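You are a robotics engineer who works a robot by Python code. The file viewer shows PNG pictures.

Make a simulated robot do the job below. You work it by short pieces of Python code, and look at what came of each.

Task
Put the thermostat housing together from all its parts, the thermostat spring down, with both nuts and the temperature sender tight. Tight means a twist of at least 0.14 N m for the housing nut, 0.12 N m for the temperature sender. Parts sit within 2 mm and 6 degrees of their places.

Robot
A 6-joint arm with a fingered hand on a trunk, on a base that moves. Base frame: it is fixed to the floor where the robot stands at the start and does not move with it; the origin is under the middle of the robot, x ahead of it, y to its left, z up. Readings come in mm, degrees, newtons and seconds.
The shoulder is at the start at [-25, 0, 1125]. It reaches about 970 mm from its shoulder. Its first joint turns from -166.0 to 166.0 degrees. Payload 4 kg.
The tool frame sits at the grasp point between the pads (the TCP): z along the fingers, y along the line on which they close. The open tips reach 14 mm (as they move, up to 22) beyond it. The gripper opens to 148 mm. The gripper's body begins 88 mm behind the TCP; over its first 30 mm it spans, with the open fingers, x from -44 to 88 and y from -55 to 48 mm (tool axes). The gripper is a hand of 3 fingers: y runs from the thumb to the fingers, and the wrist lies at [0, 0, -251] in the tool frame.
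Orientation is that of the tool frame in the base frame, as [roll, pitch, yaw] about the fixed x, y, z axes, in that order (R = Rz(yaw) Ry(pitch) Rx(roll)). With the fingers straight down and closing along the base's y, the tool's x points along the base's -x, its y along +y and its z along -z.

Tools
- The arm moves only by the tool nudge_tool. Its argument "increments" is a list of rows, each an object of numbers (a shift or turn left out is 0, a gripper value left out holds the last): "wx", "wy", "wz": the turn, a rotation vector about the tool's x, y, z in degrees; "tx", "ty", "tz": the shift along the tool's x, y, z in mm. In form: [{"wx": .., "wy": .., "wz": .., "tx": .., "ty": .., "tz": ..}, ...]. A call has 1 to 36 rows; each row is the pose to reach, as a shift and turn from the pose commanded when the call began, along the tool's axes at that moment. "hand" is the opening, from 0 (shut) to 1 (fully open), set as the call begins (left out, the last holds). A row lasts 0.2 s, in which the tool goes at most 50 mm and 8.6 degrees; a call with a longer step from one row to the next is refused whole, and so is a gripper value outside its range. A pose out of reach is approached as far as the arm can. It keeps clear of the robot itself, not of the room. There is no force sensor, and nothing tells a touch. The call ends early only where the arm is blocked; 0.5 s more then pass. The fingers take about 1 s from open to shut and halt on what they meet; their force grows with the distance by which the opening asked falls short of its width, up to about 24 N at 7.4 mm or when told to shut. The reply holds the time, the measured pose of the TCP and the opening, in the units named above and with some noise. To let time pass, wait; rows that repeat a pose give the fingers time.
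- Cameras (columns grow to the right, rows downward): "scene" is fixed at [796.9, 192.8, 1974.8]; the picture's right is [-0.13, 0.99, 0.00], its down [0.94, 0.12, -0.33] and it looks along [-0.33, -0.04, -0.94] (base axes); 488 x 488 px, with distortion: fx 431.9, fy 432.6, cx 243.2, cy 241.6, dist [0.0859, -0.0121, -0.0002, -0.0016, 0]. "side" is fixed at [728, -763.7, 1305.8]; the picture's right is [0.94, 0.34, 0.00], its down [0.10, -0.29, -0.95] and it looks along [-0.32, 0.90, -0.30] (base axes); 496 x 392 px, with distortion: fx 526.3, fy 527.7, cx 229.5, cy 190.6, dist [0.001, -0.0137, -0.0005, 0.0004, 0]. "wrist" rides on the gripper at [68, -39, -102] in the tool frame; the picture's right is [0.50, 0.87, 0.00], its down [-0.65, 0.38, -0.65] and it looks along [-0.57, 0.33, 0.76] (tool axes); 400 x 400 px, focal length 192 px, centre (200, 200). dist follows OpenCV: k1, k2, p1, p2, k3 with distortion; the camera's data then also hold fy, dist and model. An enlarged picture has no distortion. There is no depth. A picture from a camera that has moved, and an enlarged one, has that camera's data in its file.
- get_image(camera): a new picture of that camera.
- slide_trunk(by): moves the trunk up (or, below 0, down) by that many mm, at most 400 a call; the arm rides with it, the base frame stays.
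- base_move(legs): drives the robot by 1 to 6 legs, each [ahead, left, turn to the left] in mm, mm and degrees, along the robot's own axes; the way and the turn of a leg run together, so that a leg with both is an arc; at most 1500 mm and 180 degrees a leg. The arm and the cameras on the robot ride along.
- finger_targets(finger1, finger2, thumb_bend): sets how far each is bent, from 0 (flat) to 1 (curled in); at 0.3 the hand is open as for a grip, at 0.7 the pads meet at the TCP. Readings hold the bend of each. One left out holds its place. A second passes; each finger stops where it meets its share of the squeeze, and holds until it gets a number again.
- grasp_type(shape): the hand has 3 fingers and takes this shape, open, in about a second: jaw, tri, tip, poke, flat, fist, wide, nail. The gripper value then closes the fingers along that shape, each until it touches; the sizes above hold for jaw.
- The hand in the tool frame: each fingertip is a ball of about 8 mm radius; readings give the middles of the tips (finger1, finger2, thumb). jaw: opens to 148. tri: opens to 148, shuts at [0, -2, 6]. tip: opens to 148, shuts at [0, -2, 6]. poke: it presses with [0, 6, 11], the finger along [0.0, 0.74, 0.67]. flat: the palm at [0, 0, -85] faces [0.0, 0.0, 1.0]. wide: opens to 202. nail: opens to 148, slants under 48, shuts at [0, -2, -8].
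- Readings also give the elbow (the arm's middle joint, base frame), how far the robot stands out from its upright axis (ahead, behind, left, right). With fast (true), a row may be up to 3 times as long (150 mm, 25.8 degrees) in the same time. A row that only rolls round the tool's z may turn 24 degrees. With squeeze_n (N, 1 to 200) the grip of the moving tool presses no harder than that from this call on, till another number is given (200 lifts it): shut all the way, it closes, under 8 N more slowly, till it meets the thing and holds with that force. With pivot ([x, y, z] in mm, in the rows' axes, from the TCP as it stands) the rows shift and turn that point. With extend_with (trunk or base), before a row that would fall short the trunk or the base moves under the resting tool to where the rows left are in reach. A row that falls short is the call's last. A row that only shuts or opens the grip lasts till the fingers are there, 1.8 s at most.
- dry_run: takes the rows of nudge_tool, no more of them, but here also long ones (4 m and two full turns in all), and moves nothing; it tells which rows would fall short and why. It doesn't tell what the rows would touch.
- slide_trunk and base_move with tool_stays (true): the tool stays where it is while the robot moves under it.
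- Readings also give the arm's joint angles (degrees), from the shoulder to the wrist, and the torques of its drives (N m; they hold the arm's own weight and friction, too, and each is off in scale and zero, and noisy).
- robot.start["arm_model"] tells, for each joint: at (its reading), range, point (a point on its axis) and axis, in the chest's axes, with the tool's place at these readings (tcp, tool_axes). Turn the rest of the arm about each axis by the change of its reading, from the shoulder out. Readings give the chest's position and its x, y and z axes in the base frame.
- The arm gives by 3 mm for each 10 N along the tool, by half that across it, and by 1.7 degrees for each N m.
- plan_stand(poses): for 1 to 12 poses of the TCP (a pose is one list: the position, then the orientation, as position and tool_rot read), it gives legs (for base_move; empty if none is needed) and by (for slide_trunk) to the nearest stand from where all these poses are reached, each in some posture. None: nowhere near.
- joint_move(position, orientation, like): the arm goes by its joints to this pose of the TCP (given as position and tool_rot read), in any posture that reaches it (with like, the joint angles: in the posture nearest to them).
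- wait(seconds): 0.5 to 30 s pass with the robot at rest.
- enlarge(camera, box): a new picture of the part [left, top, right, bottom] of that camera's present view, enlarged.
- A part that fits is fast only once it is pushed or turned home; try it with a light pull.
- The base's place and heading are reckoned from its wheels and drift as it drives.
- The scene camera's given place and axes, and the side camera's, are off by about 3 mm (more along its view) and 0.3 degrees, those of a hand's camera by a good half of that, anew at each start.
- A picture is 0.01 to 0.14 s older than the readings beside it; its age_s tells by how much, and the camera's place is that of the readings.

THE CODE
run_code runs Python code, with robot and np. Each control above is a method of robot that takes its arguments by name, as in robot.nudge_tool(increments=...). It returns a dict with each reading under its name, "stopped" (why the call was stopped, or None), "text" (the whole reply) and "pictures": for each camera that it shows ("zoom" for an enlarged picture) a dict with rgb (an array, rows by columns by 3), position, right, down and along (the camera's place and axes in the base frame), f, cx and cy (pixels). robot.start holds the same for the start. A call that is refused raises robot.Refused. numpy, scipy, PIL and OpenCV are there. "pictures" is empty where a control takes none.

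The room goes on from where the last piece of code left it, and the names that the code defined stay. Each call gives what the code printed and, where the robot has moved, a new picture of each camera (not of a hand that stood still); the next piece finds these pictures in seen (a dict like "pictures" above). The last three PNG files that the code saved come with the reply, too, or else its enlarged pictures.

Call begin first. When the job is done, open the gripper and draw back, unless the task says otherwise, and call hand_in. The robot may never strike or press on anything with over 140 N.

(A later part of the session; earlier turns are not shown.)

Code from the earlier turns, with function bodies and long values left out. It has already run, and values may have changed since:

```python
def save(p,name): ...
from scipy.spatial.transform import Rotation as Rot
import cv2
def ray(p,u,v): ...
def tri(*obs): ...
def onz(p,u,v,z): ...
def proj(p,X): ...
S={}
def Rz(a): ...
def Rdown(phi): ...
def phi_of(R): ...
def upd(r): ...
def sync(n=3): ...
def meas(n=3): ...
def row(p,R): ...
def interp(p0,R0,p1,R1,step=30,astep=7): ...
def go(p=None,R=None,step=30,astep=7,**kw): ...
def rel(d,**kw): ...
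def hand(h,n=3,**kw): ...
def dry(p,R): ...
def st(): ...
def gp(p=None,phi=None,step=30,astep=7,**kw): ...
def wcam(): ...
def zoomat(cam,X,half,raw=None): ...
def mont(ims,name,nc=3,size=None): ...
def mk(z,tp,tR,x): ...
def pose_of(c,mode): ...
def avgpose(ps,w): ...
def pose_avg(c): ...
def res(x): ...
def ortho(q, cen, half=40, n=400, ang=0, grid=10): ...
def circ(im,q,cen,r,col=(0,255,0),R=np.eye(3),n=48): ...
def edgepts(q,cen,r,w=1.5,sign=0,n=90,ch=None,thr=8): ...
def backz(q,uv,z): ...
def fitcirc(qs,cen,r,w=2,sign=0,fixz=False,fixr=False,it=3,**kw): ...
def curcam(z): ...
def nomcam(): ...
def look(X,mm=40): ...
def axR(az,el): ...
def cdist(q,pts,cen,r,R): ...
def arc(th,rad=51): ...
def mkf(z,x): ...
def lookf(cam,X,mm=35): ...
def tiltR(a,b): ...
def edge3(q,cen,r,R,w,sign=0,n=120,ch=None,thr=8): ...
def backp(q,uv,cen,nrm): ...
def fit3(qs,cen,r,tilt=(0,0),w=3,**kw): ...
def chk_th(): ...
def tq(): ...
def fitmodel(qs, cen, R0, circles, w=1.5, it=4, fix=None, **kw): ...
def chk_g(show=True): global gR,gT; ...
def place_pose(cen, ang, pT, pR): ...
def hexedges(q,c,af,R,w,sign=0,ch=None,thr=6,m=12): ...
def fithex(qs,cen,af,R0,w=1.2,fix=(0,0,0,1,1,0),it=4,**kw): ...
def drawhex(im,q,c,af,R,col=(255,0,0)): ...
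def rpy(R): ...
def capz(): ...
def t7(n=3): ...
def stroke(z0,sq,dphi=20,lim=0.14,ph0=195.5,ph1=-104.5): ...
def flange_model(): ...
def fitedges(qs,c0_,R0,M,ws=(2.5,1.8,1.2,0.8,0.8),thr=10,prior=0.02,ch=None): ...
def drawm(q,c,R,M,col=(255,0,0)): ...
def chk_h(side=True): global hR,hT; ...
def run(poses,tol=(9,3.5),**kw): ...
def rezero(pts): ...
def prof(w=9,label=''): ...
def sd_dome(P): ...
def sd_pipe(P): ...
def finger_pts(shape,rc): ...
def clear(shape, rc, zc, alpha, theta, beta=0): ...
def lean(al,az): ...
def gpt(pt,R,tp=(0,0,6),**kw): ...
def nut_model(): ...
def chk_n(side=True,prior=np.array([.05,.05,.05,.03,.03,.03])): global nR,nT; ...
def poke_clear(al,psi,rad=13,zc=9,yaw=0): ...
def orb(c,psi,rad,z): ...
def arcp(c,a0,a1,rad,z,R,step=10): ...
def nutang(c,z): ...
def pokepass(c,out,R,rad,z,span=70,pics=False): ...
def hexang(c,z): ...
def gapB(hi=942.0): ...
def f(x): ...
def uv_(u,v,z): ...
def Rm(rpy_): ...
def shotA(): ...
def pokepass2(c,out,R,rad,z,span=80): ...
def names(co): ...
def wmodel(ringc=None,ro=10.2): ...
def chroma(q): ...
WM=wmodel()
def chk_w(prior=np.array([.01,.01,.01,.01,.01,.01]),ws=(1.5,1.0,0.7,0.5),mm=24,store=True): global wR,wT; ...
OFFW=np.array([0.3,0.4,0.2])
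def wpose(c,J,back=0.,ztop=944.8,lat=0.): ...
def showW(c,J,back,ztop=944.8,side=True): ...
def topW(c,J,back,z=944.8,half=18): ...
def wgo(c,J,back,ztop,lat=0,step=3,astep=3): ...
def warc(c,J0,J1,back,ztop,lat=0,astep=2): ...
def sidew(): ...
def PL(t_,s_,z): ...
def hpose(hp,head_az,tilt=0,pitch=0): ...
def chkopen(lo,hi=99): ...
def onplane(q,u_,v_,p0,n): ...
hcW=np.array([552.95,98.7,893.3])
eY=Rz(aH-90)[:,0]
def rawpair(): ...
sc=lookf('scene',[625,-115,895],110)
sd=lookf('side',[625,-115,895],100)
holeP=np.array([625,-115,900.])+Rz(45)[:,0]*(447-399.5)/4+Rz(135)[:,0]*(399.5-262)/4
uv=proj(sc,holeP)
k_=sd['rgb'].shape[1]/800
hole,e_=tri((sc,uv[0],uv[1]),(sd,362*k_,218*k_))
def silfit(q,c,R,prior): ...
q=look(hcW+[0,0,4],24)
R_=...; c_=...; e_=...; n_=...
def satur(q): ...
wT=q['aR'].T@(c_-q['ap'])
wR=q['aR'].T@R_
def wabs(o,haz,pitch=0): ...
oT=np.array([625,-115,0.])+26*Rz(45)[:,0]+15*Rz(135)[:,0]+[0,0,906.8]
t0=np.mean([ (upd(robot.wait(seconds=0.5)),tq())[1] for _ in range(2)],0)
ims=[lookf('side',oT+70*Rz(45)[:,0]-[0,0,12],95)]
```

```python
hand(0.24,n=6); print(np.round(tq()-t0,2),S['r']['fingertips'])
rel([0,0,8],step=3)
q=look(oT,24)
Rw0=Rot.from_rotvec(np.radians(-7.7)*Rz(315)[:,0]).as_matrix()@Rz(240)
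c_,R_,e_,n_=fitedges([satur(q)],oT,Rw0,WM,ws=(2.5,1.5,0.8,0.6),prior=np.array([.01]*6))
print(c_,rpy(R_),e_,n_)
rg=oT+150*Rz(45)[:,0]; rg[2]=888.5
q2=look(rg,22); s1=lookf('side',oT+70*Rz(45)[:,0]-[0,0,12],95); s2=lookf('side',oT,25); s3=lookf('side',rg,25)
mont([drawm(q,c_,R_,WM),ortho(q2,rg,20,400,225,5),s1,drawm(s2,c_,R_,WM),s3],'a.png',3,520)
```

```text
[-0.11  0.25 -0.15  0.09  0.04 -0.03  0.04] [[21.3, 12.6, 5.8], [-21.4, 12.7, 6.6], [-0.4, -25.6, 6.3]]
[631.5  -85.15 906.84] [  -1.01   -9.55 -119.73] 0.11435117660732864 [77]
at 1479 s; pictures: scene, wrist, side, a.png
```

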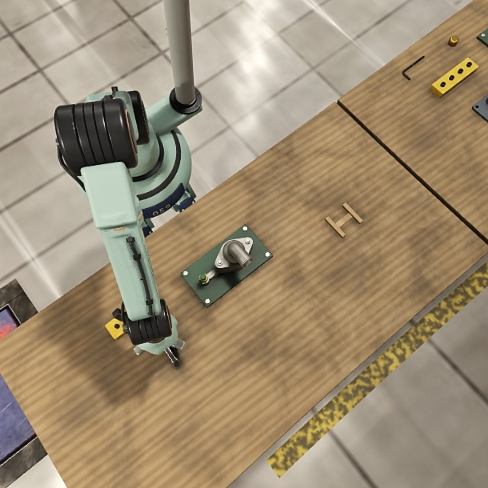

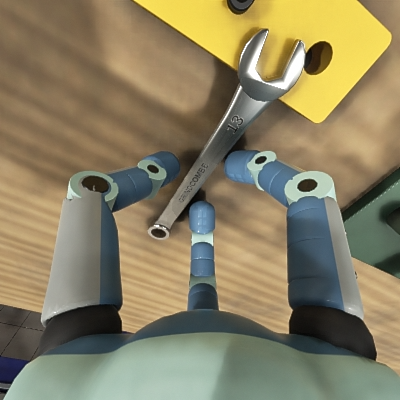

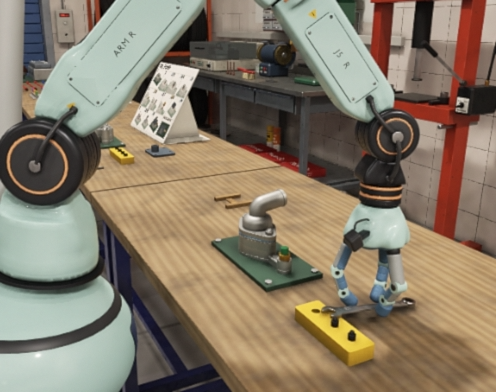

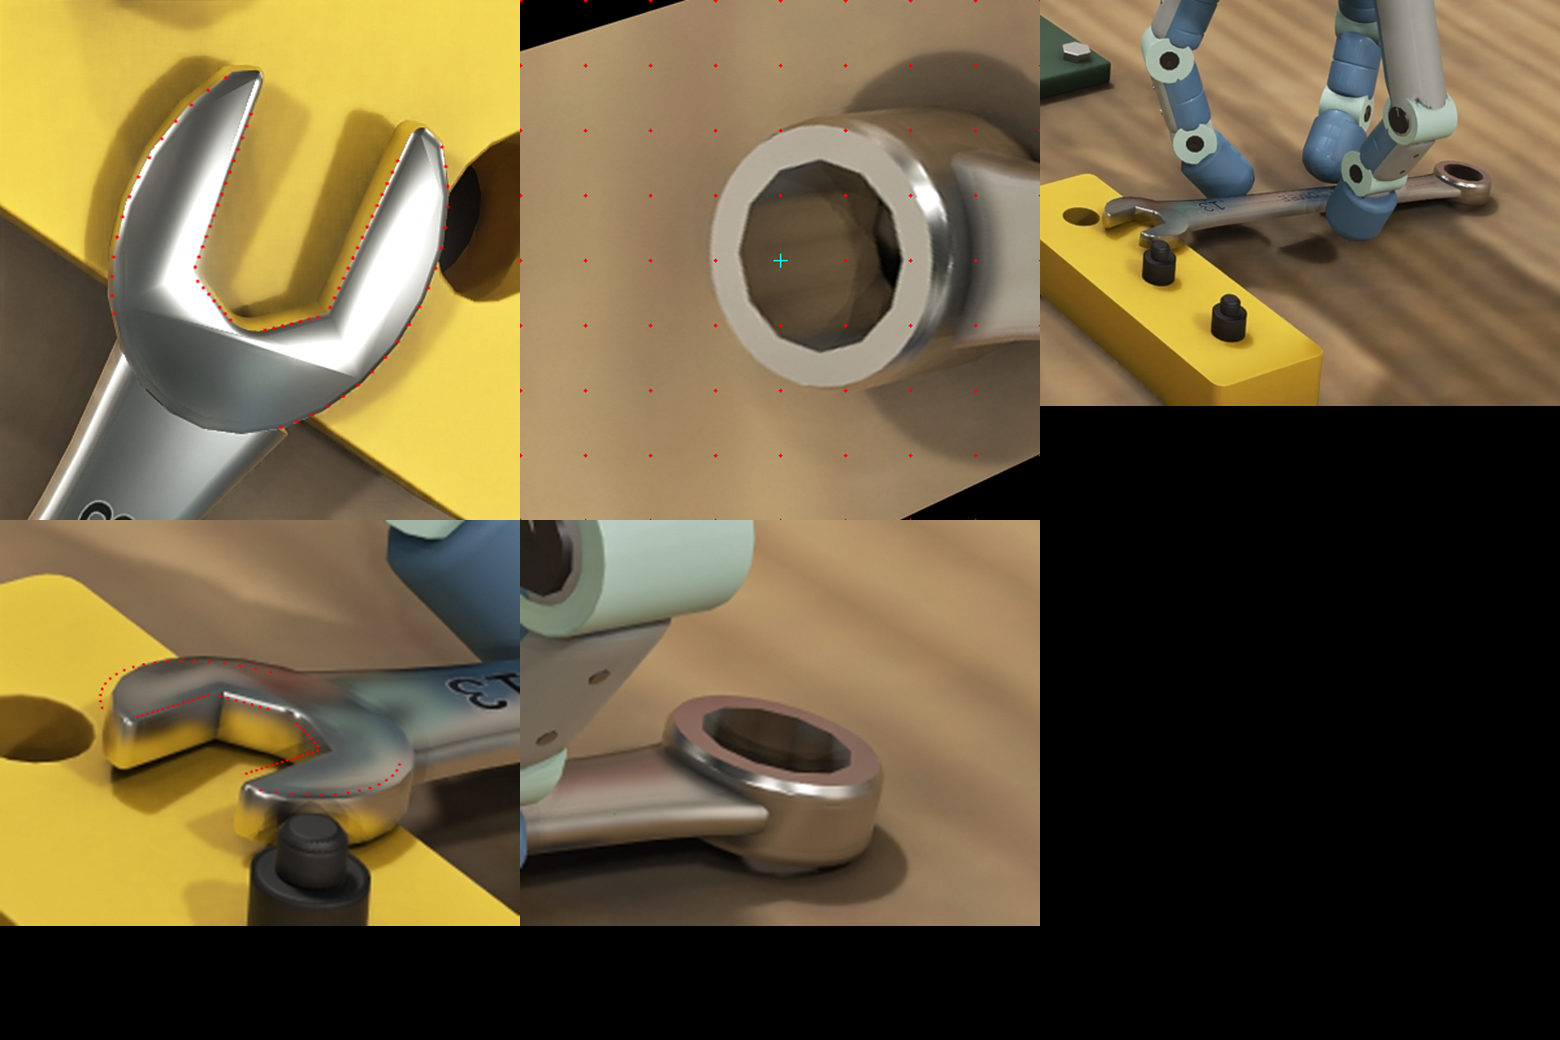

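```python
hcT=c_.copy(); haz=225.0
Rh=Rot.from_rotvec(np.radians(-7.7)*Rz(haz+90)[:,0]).as_matrix()@Rdown(haz-90)
mid=hcT+Rh@np.array([-71,0,2.75])     # handle centre at the grip
pG=mid-Rh@np.array([0,-5.0,4.2])-OFFW
print(mid,pG)
go(pG+[0,0,8],Rh,step=3,astep=2)
hand(0.2,n=5)
t0=np.mean([ (upd(robot.wait(seconds=0.5)),tq())[1] for _ in range(2)],0)
for dz in (4,2,1,0):
    go(pG+[0,0,dz],Rh,step=2); dt=tq()-t0; print(dz,np.round(dt,2))
    if dt[1]+dt[3]>1.8: print('contact'); break
k0=look(mid,32); s0=lookf('side',mid,35)
print(S['r']['fingertips'],S['r']['opening'], k0['aR'].T@(mid-k0['ap']))
mont([ortho(k0,mid+[0,0,1.8],28,560,225,5),s0],'a.png',2,700)
```

```text
[680.99 -35.66 894.6 ] [677.55 -32.12 898.56]
4 [-0.03  0.32 -0.02  0.04  0.01 -0.08 -0.03]
2 [-0.07 -0.21  0.02  0.09  0.02 -0.05  0.01]
1 [-0.18 -0.27  0.14  0.05  0.03 -0.06  0.02]
0 [ 0.17 -0.32 -0.09  0.1   0.05  0.01 -0.04]
[[20.5, 12.0, 4.9], [-19.8, 11.3, 5.8], [1.3, -23.1, 6.3]] 30.6 [ 0.55 -5.37  3.93]
at 1484 s; pictures: scene, wrist, side, a.png
```

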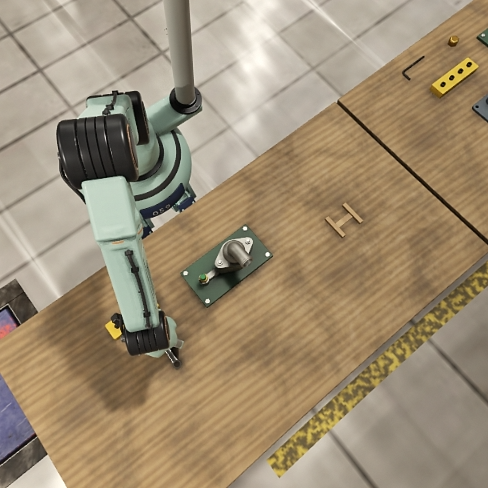

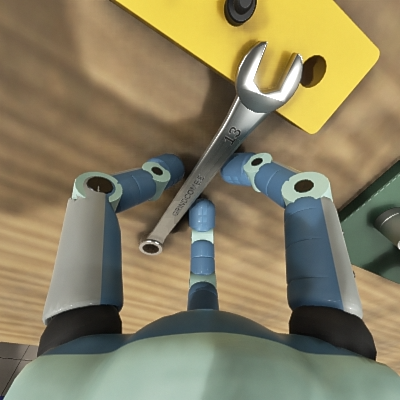

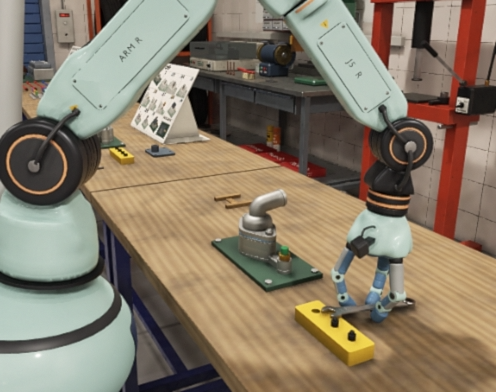

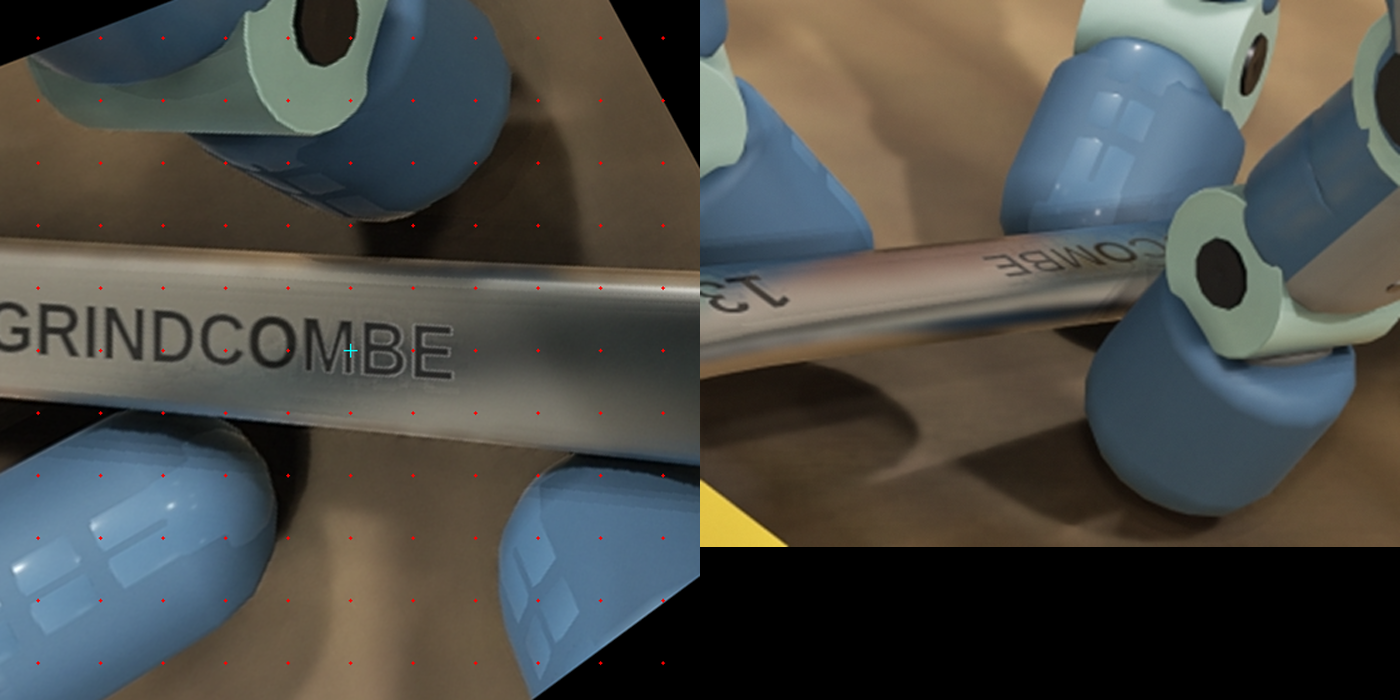

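```python
hand(0.085,n=8,squeeze_n=200); print(S['r']['opening'],S['r']['fingertips'],np.round(tq()-t0,2))
wT=S['R'].T@(hcT-S['p']-OFFW); wR=S['R'].T@Rw0
def chk_w2(store=True,ws=(2,1.2,0.8,0.6),prior=np.array([.01]*6)):
    global wT,wR
    q=look(S['p']+S['R']@wT,24)
    c,R,e,n=fitedges([satur(q)],q['ap']+q['aR']@wT,q['aR']@wR,WM,ws=ws,prior=prior)
    T_=q['aR'].T@(c-q['ap']); R_=q['aR'].T@R
    print('in hand',T_,rpy(np.diag([1,-1,-1])@R_),round(e,2),n,'open',S['r']['opening'],S['r']['fingertips'])
    if store: wT,wR=T_,R_
    return drawm(q,c,R,WM)
rr=[rawpair()]; chk_w2()
rel([0,0,5],step=2); rr.append(rawpair()); chk_w2()
eY=Rz(135)[:,0]
for k in range(2):
    for j in range(4):
        rel(eY*4+[0,0,3],step=3); rel(-eY*4-[0,0,3],step=3)
    rr.append(rawpair()); im=chk_w2()
mont([r_[0] for r_ in rr]+[r_[1] for r_ in rr],'a.png',4,400)
mont([lookf('side',mid,90),im],'b.png',2,700)
```

```text
12.5 [[12.2, 6.6, 6.2], [-12.3, 7.5, 6.7], [-0.2, -14.6, 5.9]] [ 0.28 -0.41  0.08  0.05  0.   -0.04 -0.04]
in hand [68.43 -5.41 -3.31] [-20.29   5.17  13.86] 0.07 [76] open 12.5 [[12.2, 6.6, 6.2], [-12.3, 7.5, 6.7], [-0.2, -14.6, 5.9]]
in hand [68.35 -5.88 -3.54] [-22.86   5.4   13.78] 0.09 [76] open 12.5 [[12.2, 6.6, 6.2], [-12.3, 7.5, 6.7], [-0.2, -14.6, 5.9]]
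in hand [68.17 -4.48 -0.04] [-30.97   8.41  13.07] 0.09 [76] open 12.3 [[12.2, 6.6, 6.2], [-12.4, 7.5, 6.2], [-0.3, -14.4, 6.8]]
in hand [68.06 -4.19 -0.44] [-34.14   8.55  12.3 ] 0.07 [76] open 12.0 [[12.2, 6.6, 6.2], [-12.4, 7.5, 6.2], [-0.1, -13.4, 6.4]]
at 1500 s; pictures: scene, wrist, side, a.png, b.png
```

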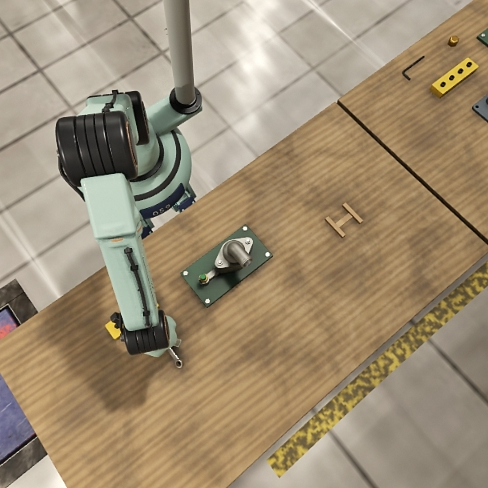

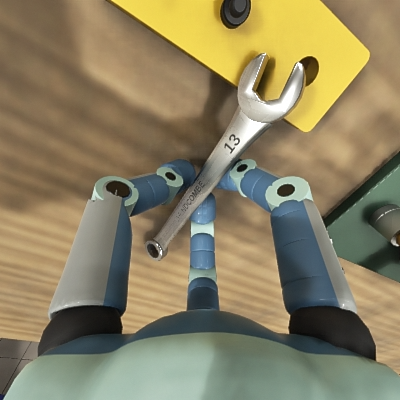

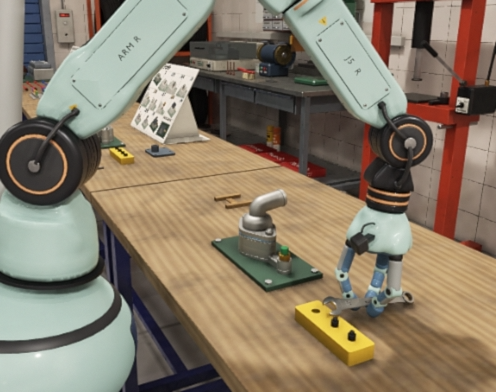

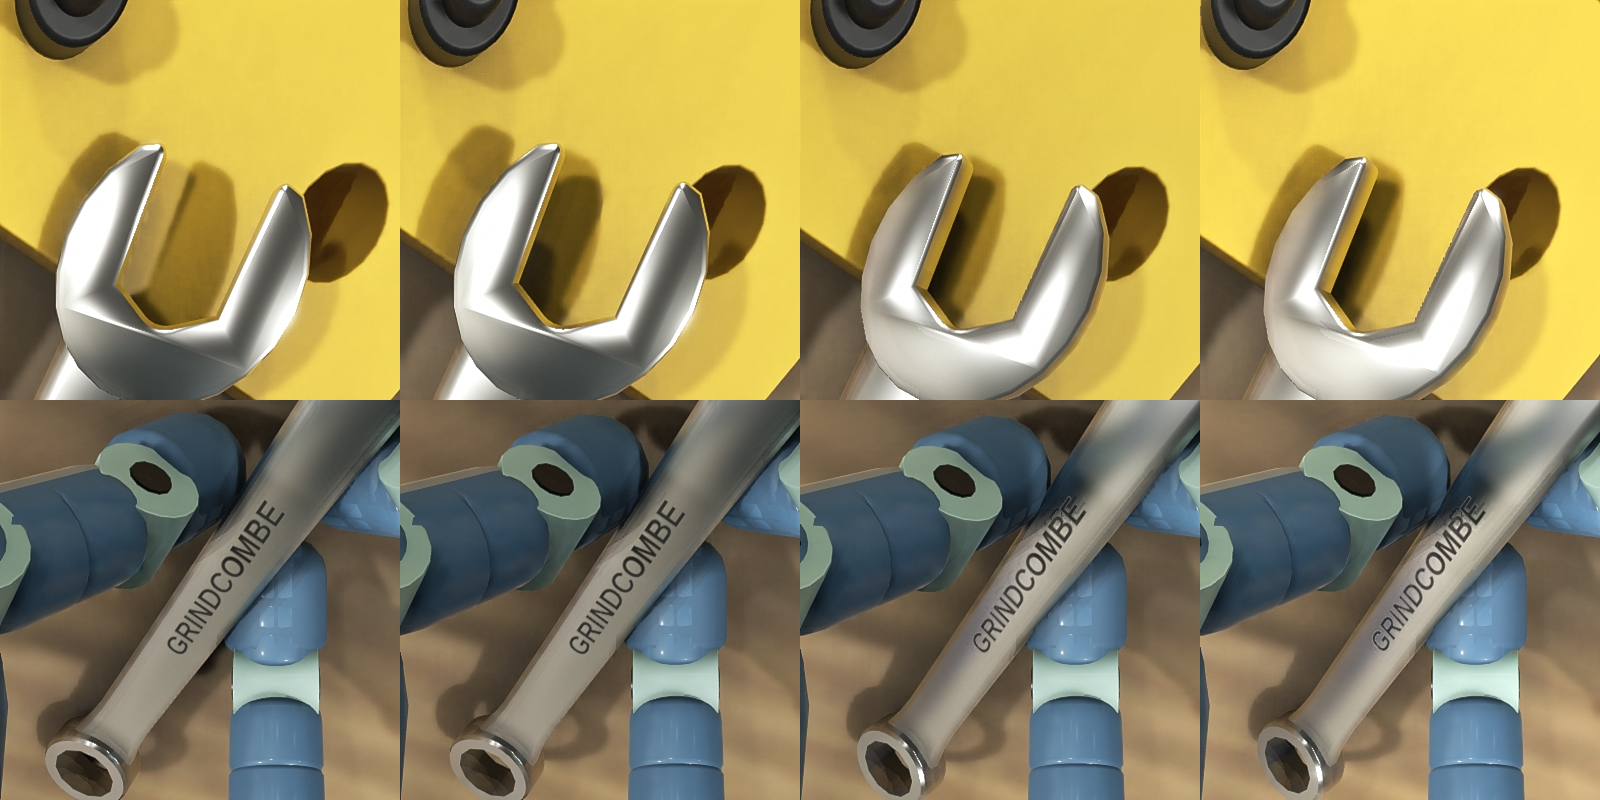

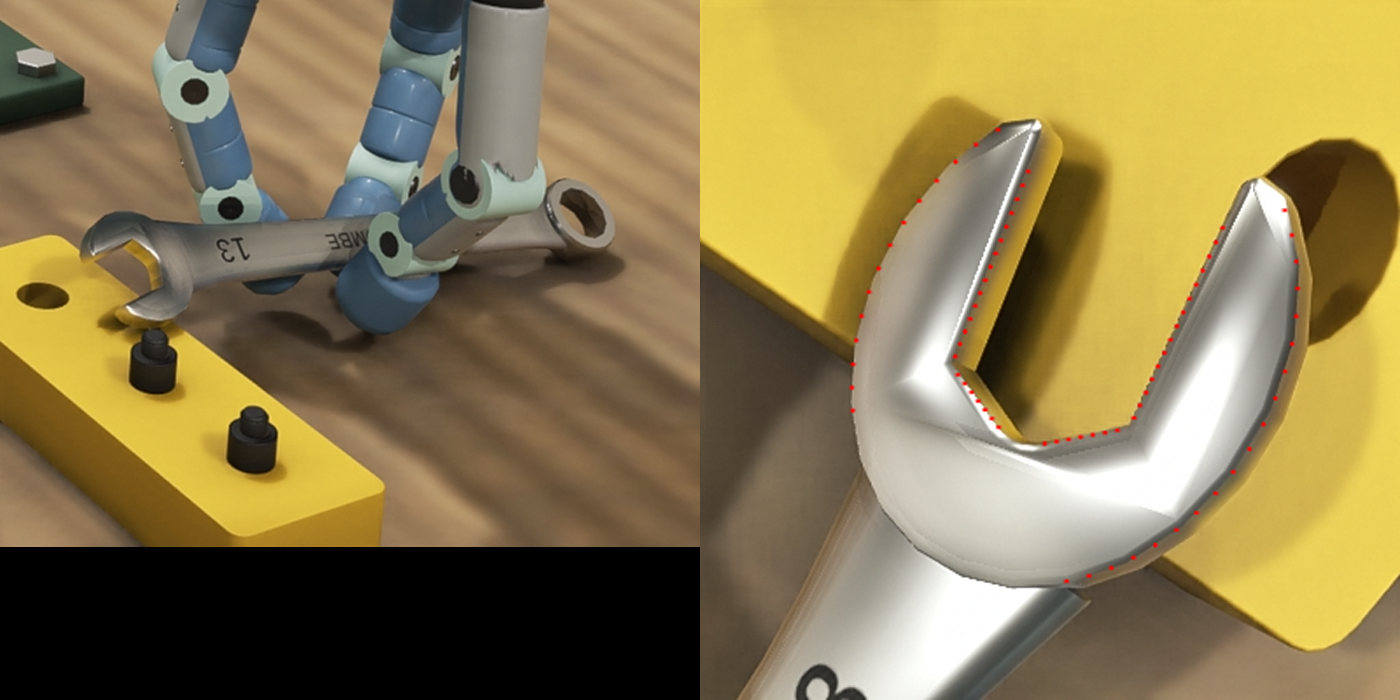

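```python
go(pG+[0,0,-0.5],Rh,step=2); print(np.round(tq()-t0,2))
hand(0.2,n=6); print(S['r']['fingertips'])
go(pG+[0,0,3.2],Rh,step=2)
def findT(c0_):
    q=look(c0_,24)
    c,R,e,n=fitedges([satur(q)],c0_,Rw0,WM,ws=(2.5,1.5,0.8,0.6),prior=np.array([.01]*6))
    print(c,rpy(R),e,n); return c,R,drawm(q,c,R,WM)
c_,R_,im=findT(hcT)
k0=look(mid,32)
mont([im,ortho(k0,mid+[0,0,1.8],28,560,225,5),lookf('side',mid,90)],'a.png',2,700)
```

```text
[ 0.08 -0.41  0.19  0.25  0.01 -0.08 -0.  ]
[[19.8, 11.4, 5.3], [-20.1, 12.3, 6.5], [-0.1, -23.0, 6.3]]
[636.03 -84.44 905.81] [  -9.74   -6.31 -117.72] 0.05101386906483809 [33]
at 1503 s; pictures: scene, wrist, side, a.png
```

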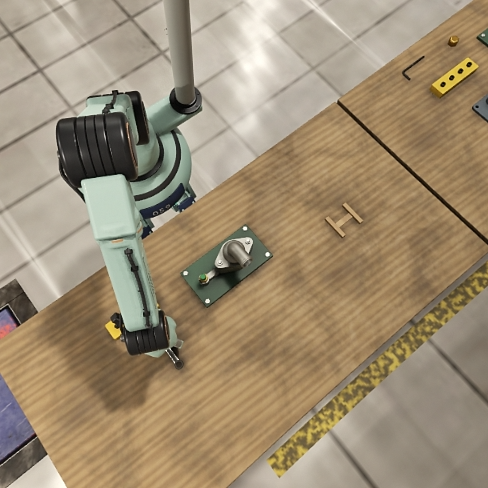

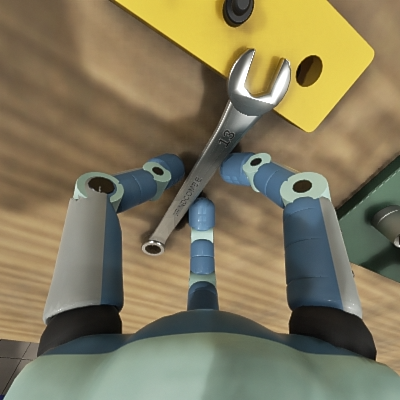

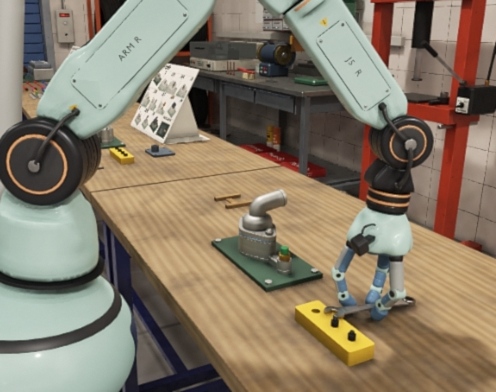

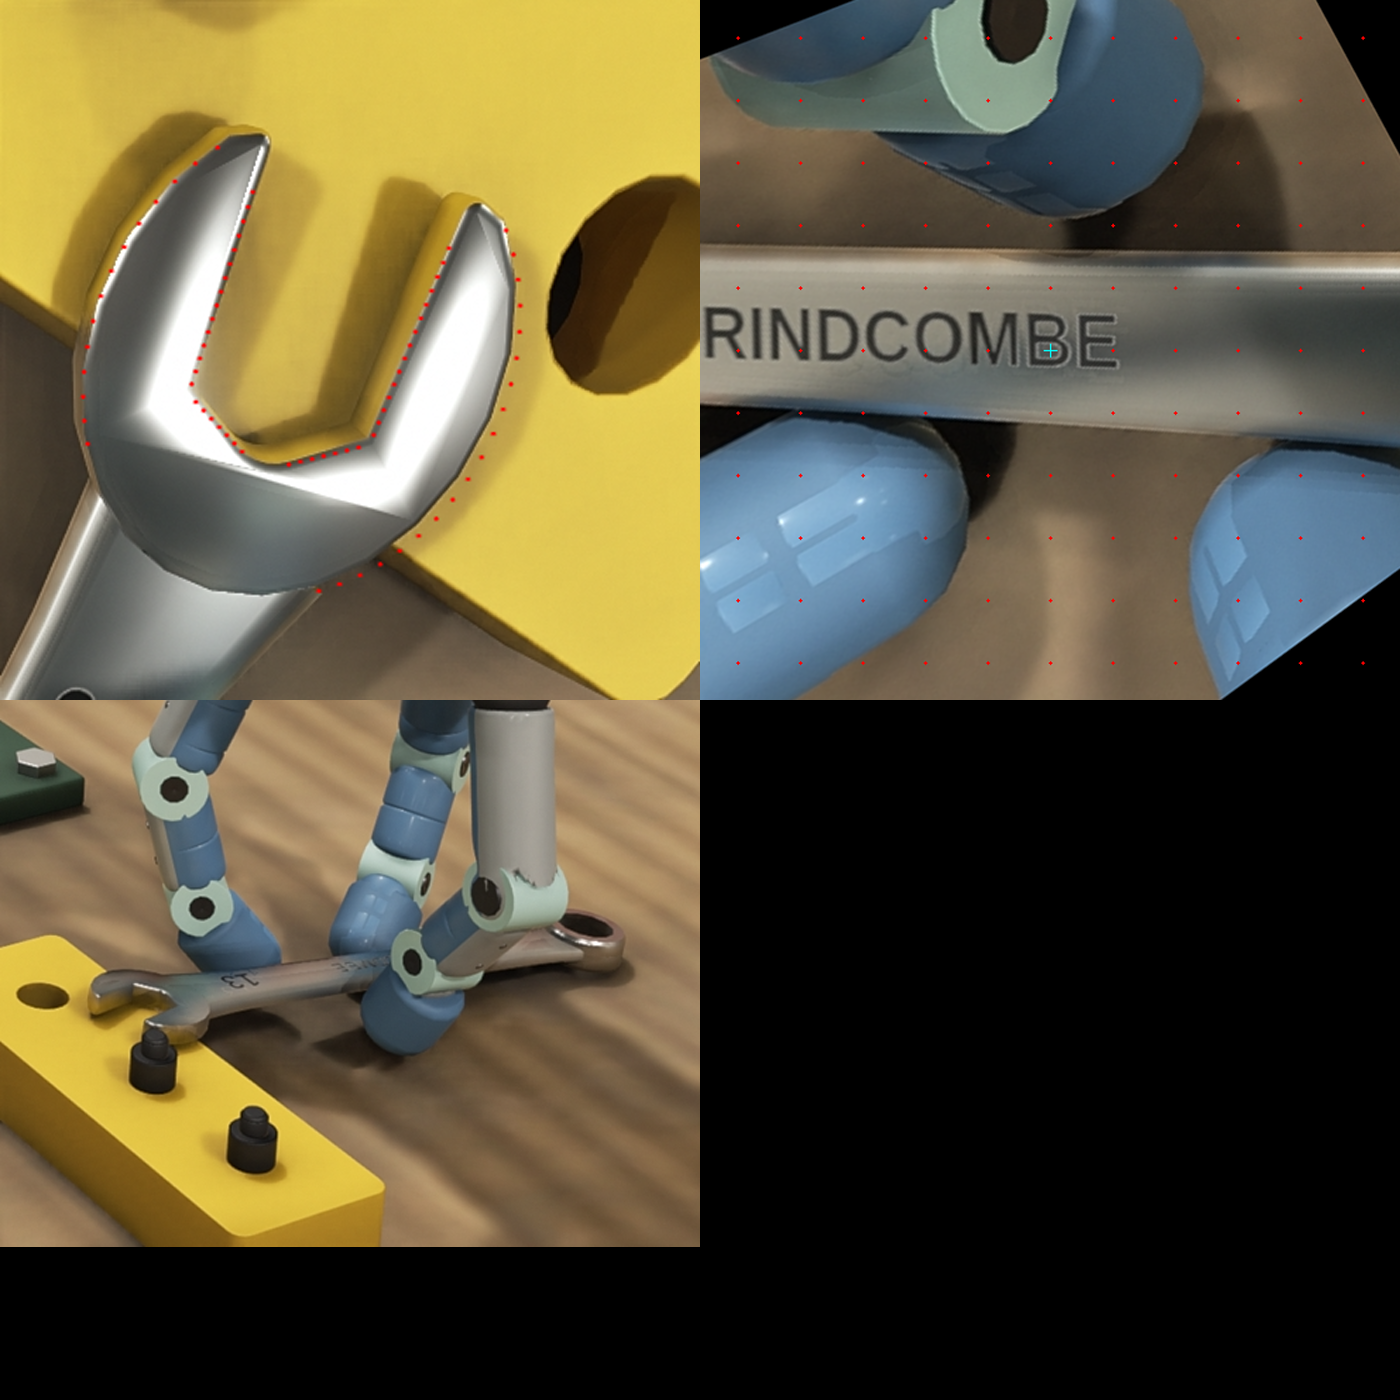

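```python
haz=226.5
Rw0=Rot.from_rotvec(np.radians(-7.6)*Rz(haz+90)[:,0]).as_matrix()@Rz(haz+15)
c_,R_,im=findT(np.array([635.2,-83.6,906.4]))
hcT=np.array([c_[0],c_[1],906.4])
Rh=Rot.from_rotvec(np.radians(-7.6)*Rz(haz+90)[:,0]).as_matrix()@Rdown(haz-90)
mid=hcT+Rh@np.array([-70,0,2.75]); pG=mid-Rh@np.array([0,-4.8,7.2])-OFFW
go(pG,Rh,step=1.5,astep=1); k0=look(mid,32); print(k0['aR'].T@(mid-k0['ap']))
wT=S['R'].T@(hcT-S['p']-OFFW); wR=S['R'].T@Rw0
chk_w2(store=False)
hand(0.14,n=5); chk_w2()
hand(0.085,n=6); chk_w2()
rr=[rawpair()]
rel([0,0,5],step=2); rr.append(rawpair()); im=chk_w2()
mont([r_[0] for r_ in rr]+[r_[1] for r_ in rr],'a.png',4,400)
mont([lookf('side',mid,90),im],'b.png',2,700)
```

```text
[636.35 -84.71 906.78] [  -0.79   -8.04 -118.85] 0.12190981099632618 [77]
[-0.5 -5.5  6.3]
in hand [69.75 -3.97  3.51] [ 0.86 -0.42 13.99] 0.11 [77] open 28.6 [[19.8, 12.8, 5.6], [-19.3, 11.3, 5.9], [-0.1, -23.0, 6.3]]
in hand [69.66 -6.44  5.99] [ 3.33 -2.77 21.96] 0.09 [33] open 23.2 [[11.6, 7.4, 2.2], [-8.4, 7.6, 3.6], [-0.8, -18.5, 5.0]]
in hand [70.04 -8.45  1.51] [-6.54  1.25 16.61] 0.04 [77] open 21.4 [[6.4, 6.0, -0.3], [-4.7, 6.1, 1.4], [-0.3, -17.2, 5.2]]
in hand [70.07 -8.41  2.51] [-8.36  2.27 16.48] 0.03 [77] open 21.4 [[6.4, 6.0, -0.3], [-4.7, 6.1, 1.4], [-0.3, -17.2, 5.2]]
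at 1509 s; pictures: scene, wrist, side, a.png, b.png
```

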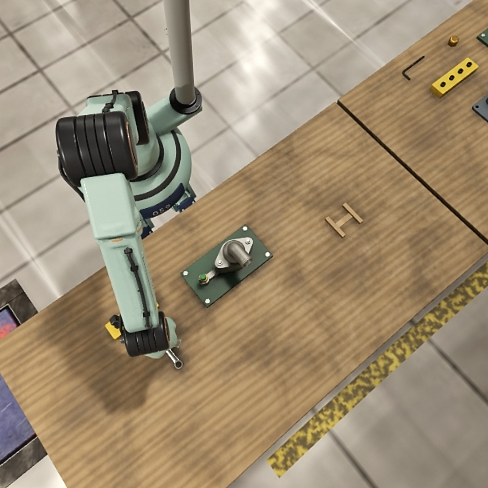

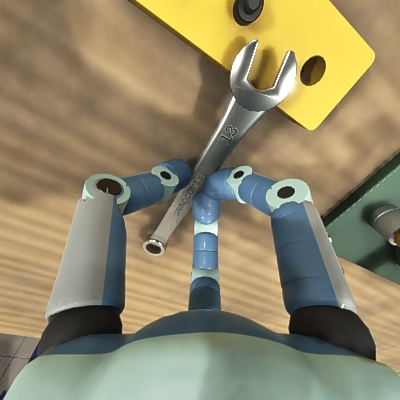

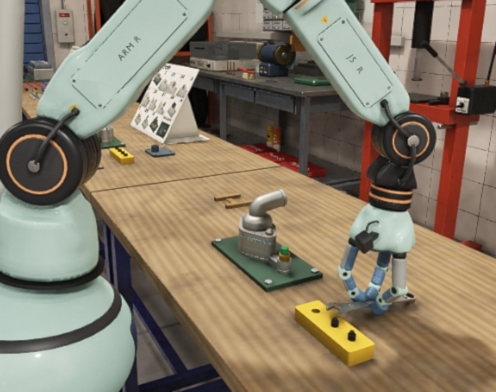

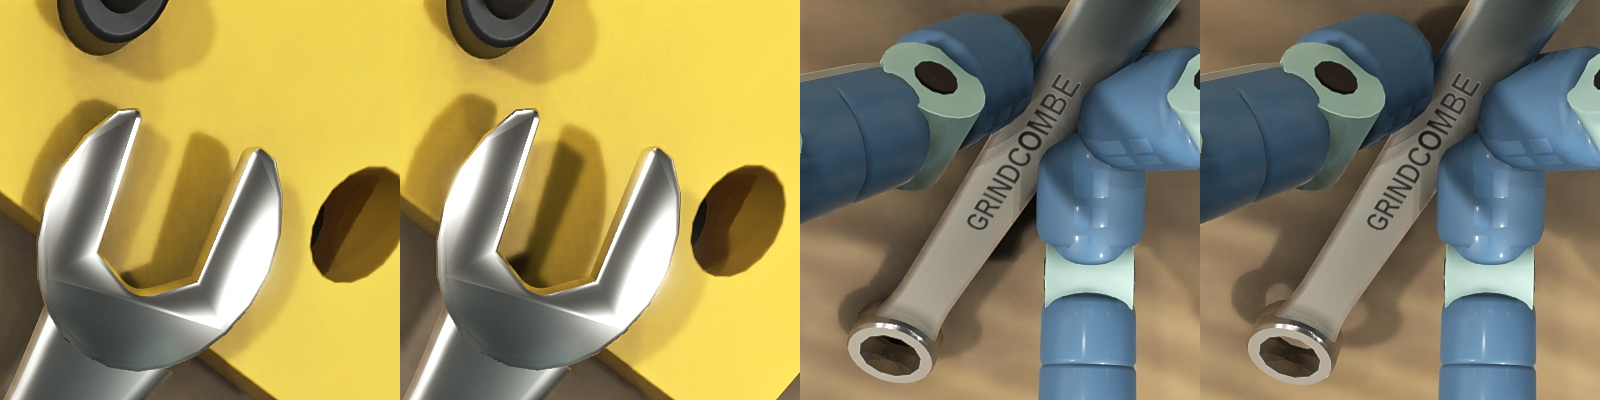

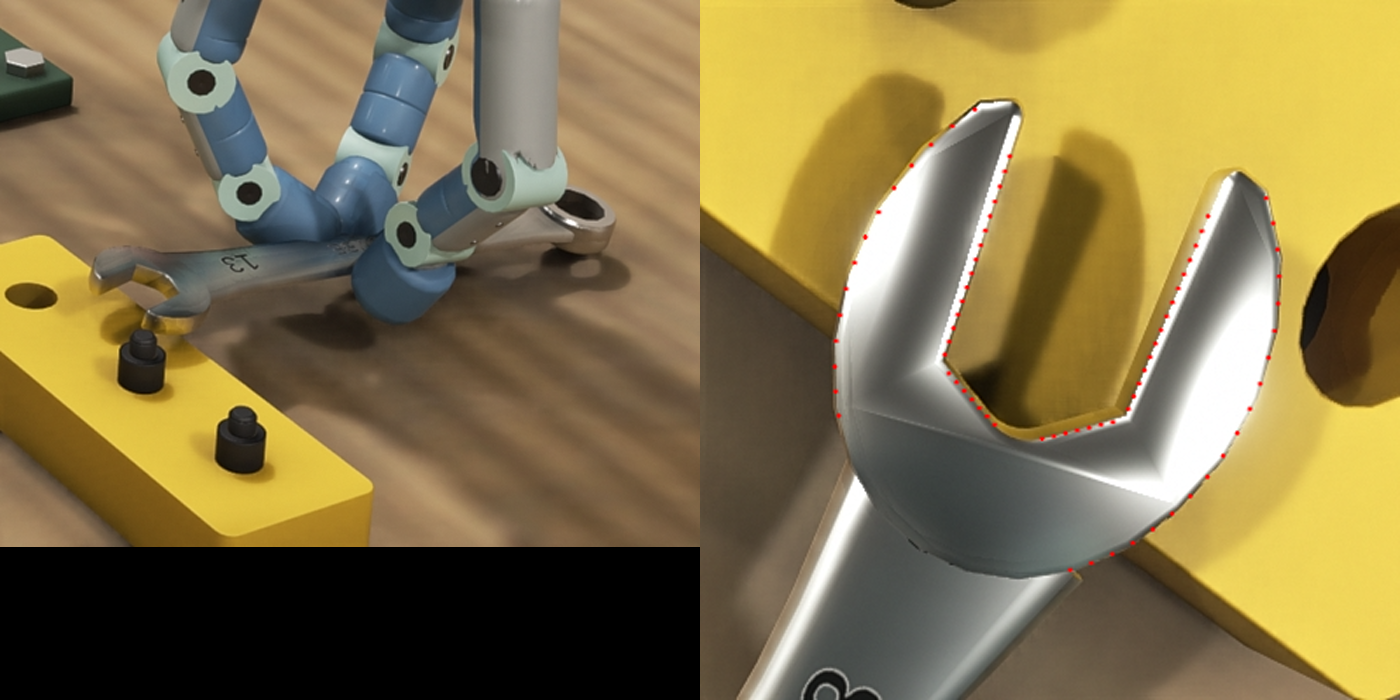

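```python
go(pG,Rh,step=2)
hand(0.2,n=6); print(S['r']['fingertips'])
print(S['r']['text'])
c_,R_,im=findT(hcT)
k0=look(mid,32)
mont([im,ortho(k0,mid+[0,0,1.8],28,560,haz,5)],'a.png',2,600)
```

```text
[[20.2, 11.9, 6.5], [-20.4, 11.4, 6.5], [0.1, -22.7, 5.6]]
time_s: 1511.6
position: [680.4, -30.0, 900.3]
tool_rot: [-179.9, -7.9, -133.6]
opening: 29.4
shape: jaw
bend: [0.62, 0.62, 0.62]
fingertips: [[20.2, 11.9, 6.5], [-20.4, 11.4, 6.5], [0.1, -22.7, 5.6]]
joint angles: [25.8, 30.2, 0.0, 105.5, -0.6, 44.3, -117.4]
joint torques: [0.77, -17.97, -0.11, -4.6, -0.08, 0.19, 0.05]
elbow: [472.7, -66.5, 1401.4]
joints allow a turn about the tool's z of: [290.0, -50.0]
trunk travel left (down, up): [-275.0, 42.0]
robot x, y, heading: [250.0, -148.9, 44.2]
stands out: [482.0, 278.0, 331.0, 281.0]
chest position: [212.8, -186.1, 1129.7]
chest axes: [[0.7088, 0.6928, -0.1328], [-0.699, 0.7151, 0.0], [0.095, 0.0928, 0.9911]]
[655.69 -95.72 974.43] [  44.57  -38.26 -109.73] 0.04934358245691577 [13]
at 1512 s; pictures: scene, wrist, side, a.png
```

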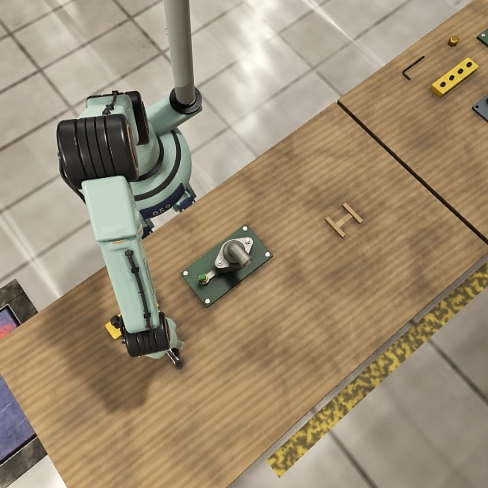

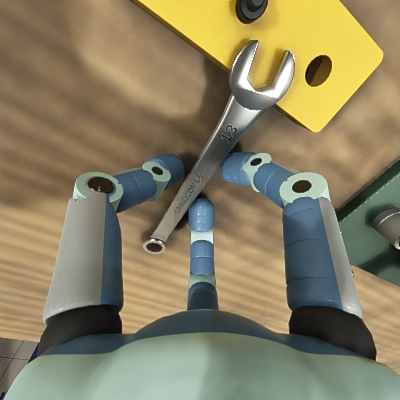

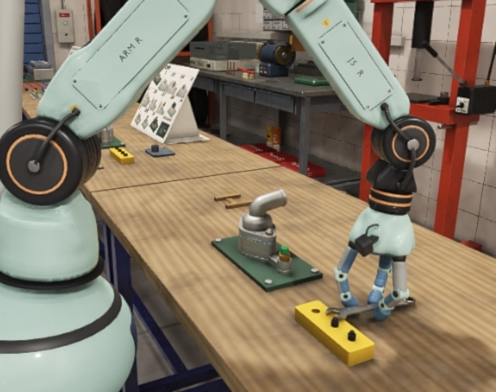

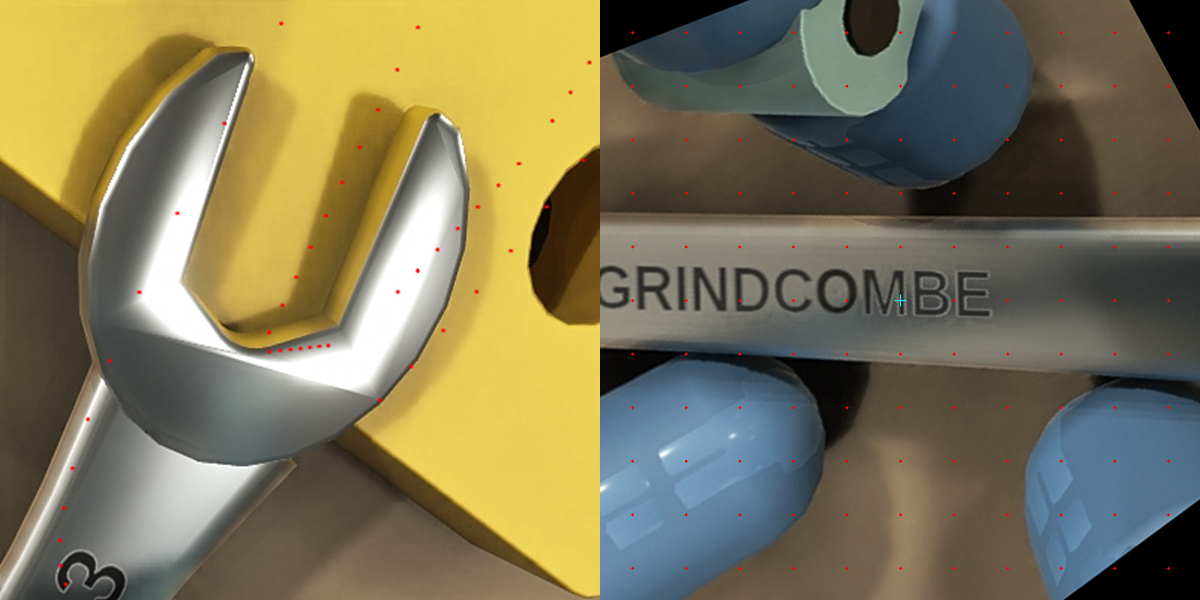

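```python
def coarse(q,c,R,M,rng=5,yaws=(-4,-2,0,2,4)):
    g=cv2.GaussianBlur(q['rgb'].astype(np.float32).mean(2),(0,0),1.5); best=(-1e9,)
    P,N,W=M
    for yw in yaws:
        R2=R@Rz(yw); Pw=P@R2.T; Nw=N@R2.T
        for dx in np.arange(-rng,rng+.01,0.5):
            for dy in np.arange(-rng,rng+.01,0.5):
                c2=c+R[:,0]*dx+R[:,1]*dy
                a=proj(q,c2+Pw+0.45*Nw).astype(np.float32)[None]; b=proj(q,c2+Pw-0.45*Nw).astype(np.float32)[None]
                d=(cv2.remap(g,a[...,0],a[...,1],cv2.INTER_LINEAR,borderMode=cv2.BORDER_REPLICATE)-cv2.remap(g,b[...,0],b[...,1],cv2.INTER_LINEAR,borderMode=cv2.BORDER_REPLICATE))[0]*W
                s_=np.clip(d,-20,80).sum()
                if s_>best[0]: best=(s_,c2,R2)
    return best[1],best[2]
def fitW(q,c,R,prior=np.array([.01]*6)):
    qq=satur(q); c,R=coarse(qq,c,R,WM)
    return fitedges([qq],c,R,WM,ws=(1.2,0.8,0.6,0.5),prior=prior)
def findT(c0_):
    q=look(c0_,24); c,R,e,n=fitW(q,c0_,Rw0); print(c,rpy(R),round(e,2),n); return c,R,drawm(q,c,R,WM)
def chk_w2(store=True):
    global wT,wR
    q=look(S['p']+S['R']@wT,24)
    c,R,e,n=fitW(q,q['ap']+q['aR']@wT,q['aR']@wR)
    T_=q['aR'].T@(c-q['ap']); R_=q['aR'].T@R
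    print('in hand',T_,rpy(np.diag([1,-1,-1])@R_),round(e,2),n,'open',S['r']['opening'],S['r']['fingertips'],S['r']['bend'])
    if store and n[0]>60: wT,wR=T_,R_
    return drawm(q,c,R,WM)
c_,R_,im=findT(hcT)
haz=228.3; hcT=np.array([c_[0],c_[1],906.4])
Rw0=Rot.from_rotvec(np.radians(-7.6)*Rz(haz+90)[:,0]).as_matrix()@Rz(haz+15)
Rh=Rot.from_rotvec(np.radians(-7.6)*Rz(haz+90)[:,0]).as_matrix()@Rdown(haz-90)
mid=hcT+Rh@np.array([-70,0,2.75]); pG=mid-Rh@np.array([0,-3.0,7.6])-OFFW
go(pG,Rh,step=1.5,astep=1,squeeze_n=14); k0=look(mid,32); print(k0['aR'].T@(mid-k0['ap']))
wT=S['R'].T@(hcT-S['p']-OFFW); wR=S['R'].T@Rw0
chk_w2()
ims=[ortho(k0,mid+[0,0,1.8],28,560,haz,5)]
for b in (0.635,0.65,0.665):
    upd(robot.finger_targets(finger1=0.62,finger2=0.62,thumb_bend=b)); im=chk_w2()
    ims.append(look(mid,32))
mont(ims,'a.png',2,600)
```

```text
[638.48 -86.79 905.98] [  -1.34   -8.02 -116.99] 0.13 [77]
[ 0.52 -3.31  7.1 ]
in hand [70.16 -3.77  4.17] [ 0.66 -0.05 13.97] 0.12 [77] open 29.4 [[20.2, 11.9, 6.5], [-20.4, 11.4, 6.5], [0.1, -22.7, 5.6]] [0.62, 0.62, 0.62]
in hand [70.11 -3.77  4.29] [ 0.47 -0.53 14.55] 0.16 [77] open 23.4 [[20.2, 11.9, 6.5], [-20.4, 11.4, 6.5], [0.6, -21.5, 5.8]] [0.62, 0.62, 0.63]
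in hand [70.1  -3.68  4.31] [ 0.34 -0.34 14.1 ] 0.13 [77] open 20.2 [[20.2, 11.9, 6.5], [-20.4, 11.4, 6.5], [-0.6, -16.5, 5.9]] [0.62, 0.62, 0.65]
in hand [69.96 -8.03  5.73] [12.28 -6.66 23.55] 0.05 [27] open 18.7 [[19.7, 7.0, 4.5], [-20.1, 9.3, 6.0], [-0.3, -18.3, 4.2]] [0.63, 0.62, 0.63]
at 1516 s; pictures: scene, wrist, side, a.png
```

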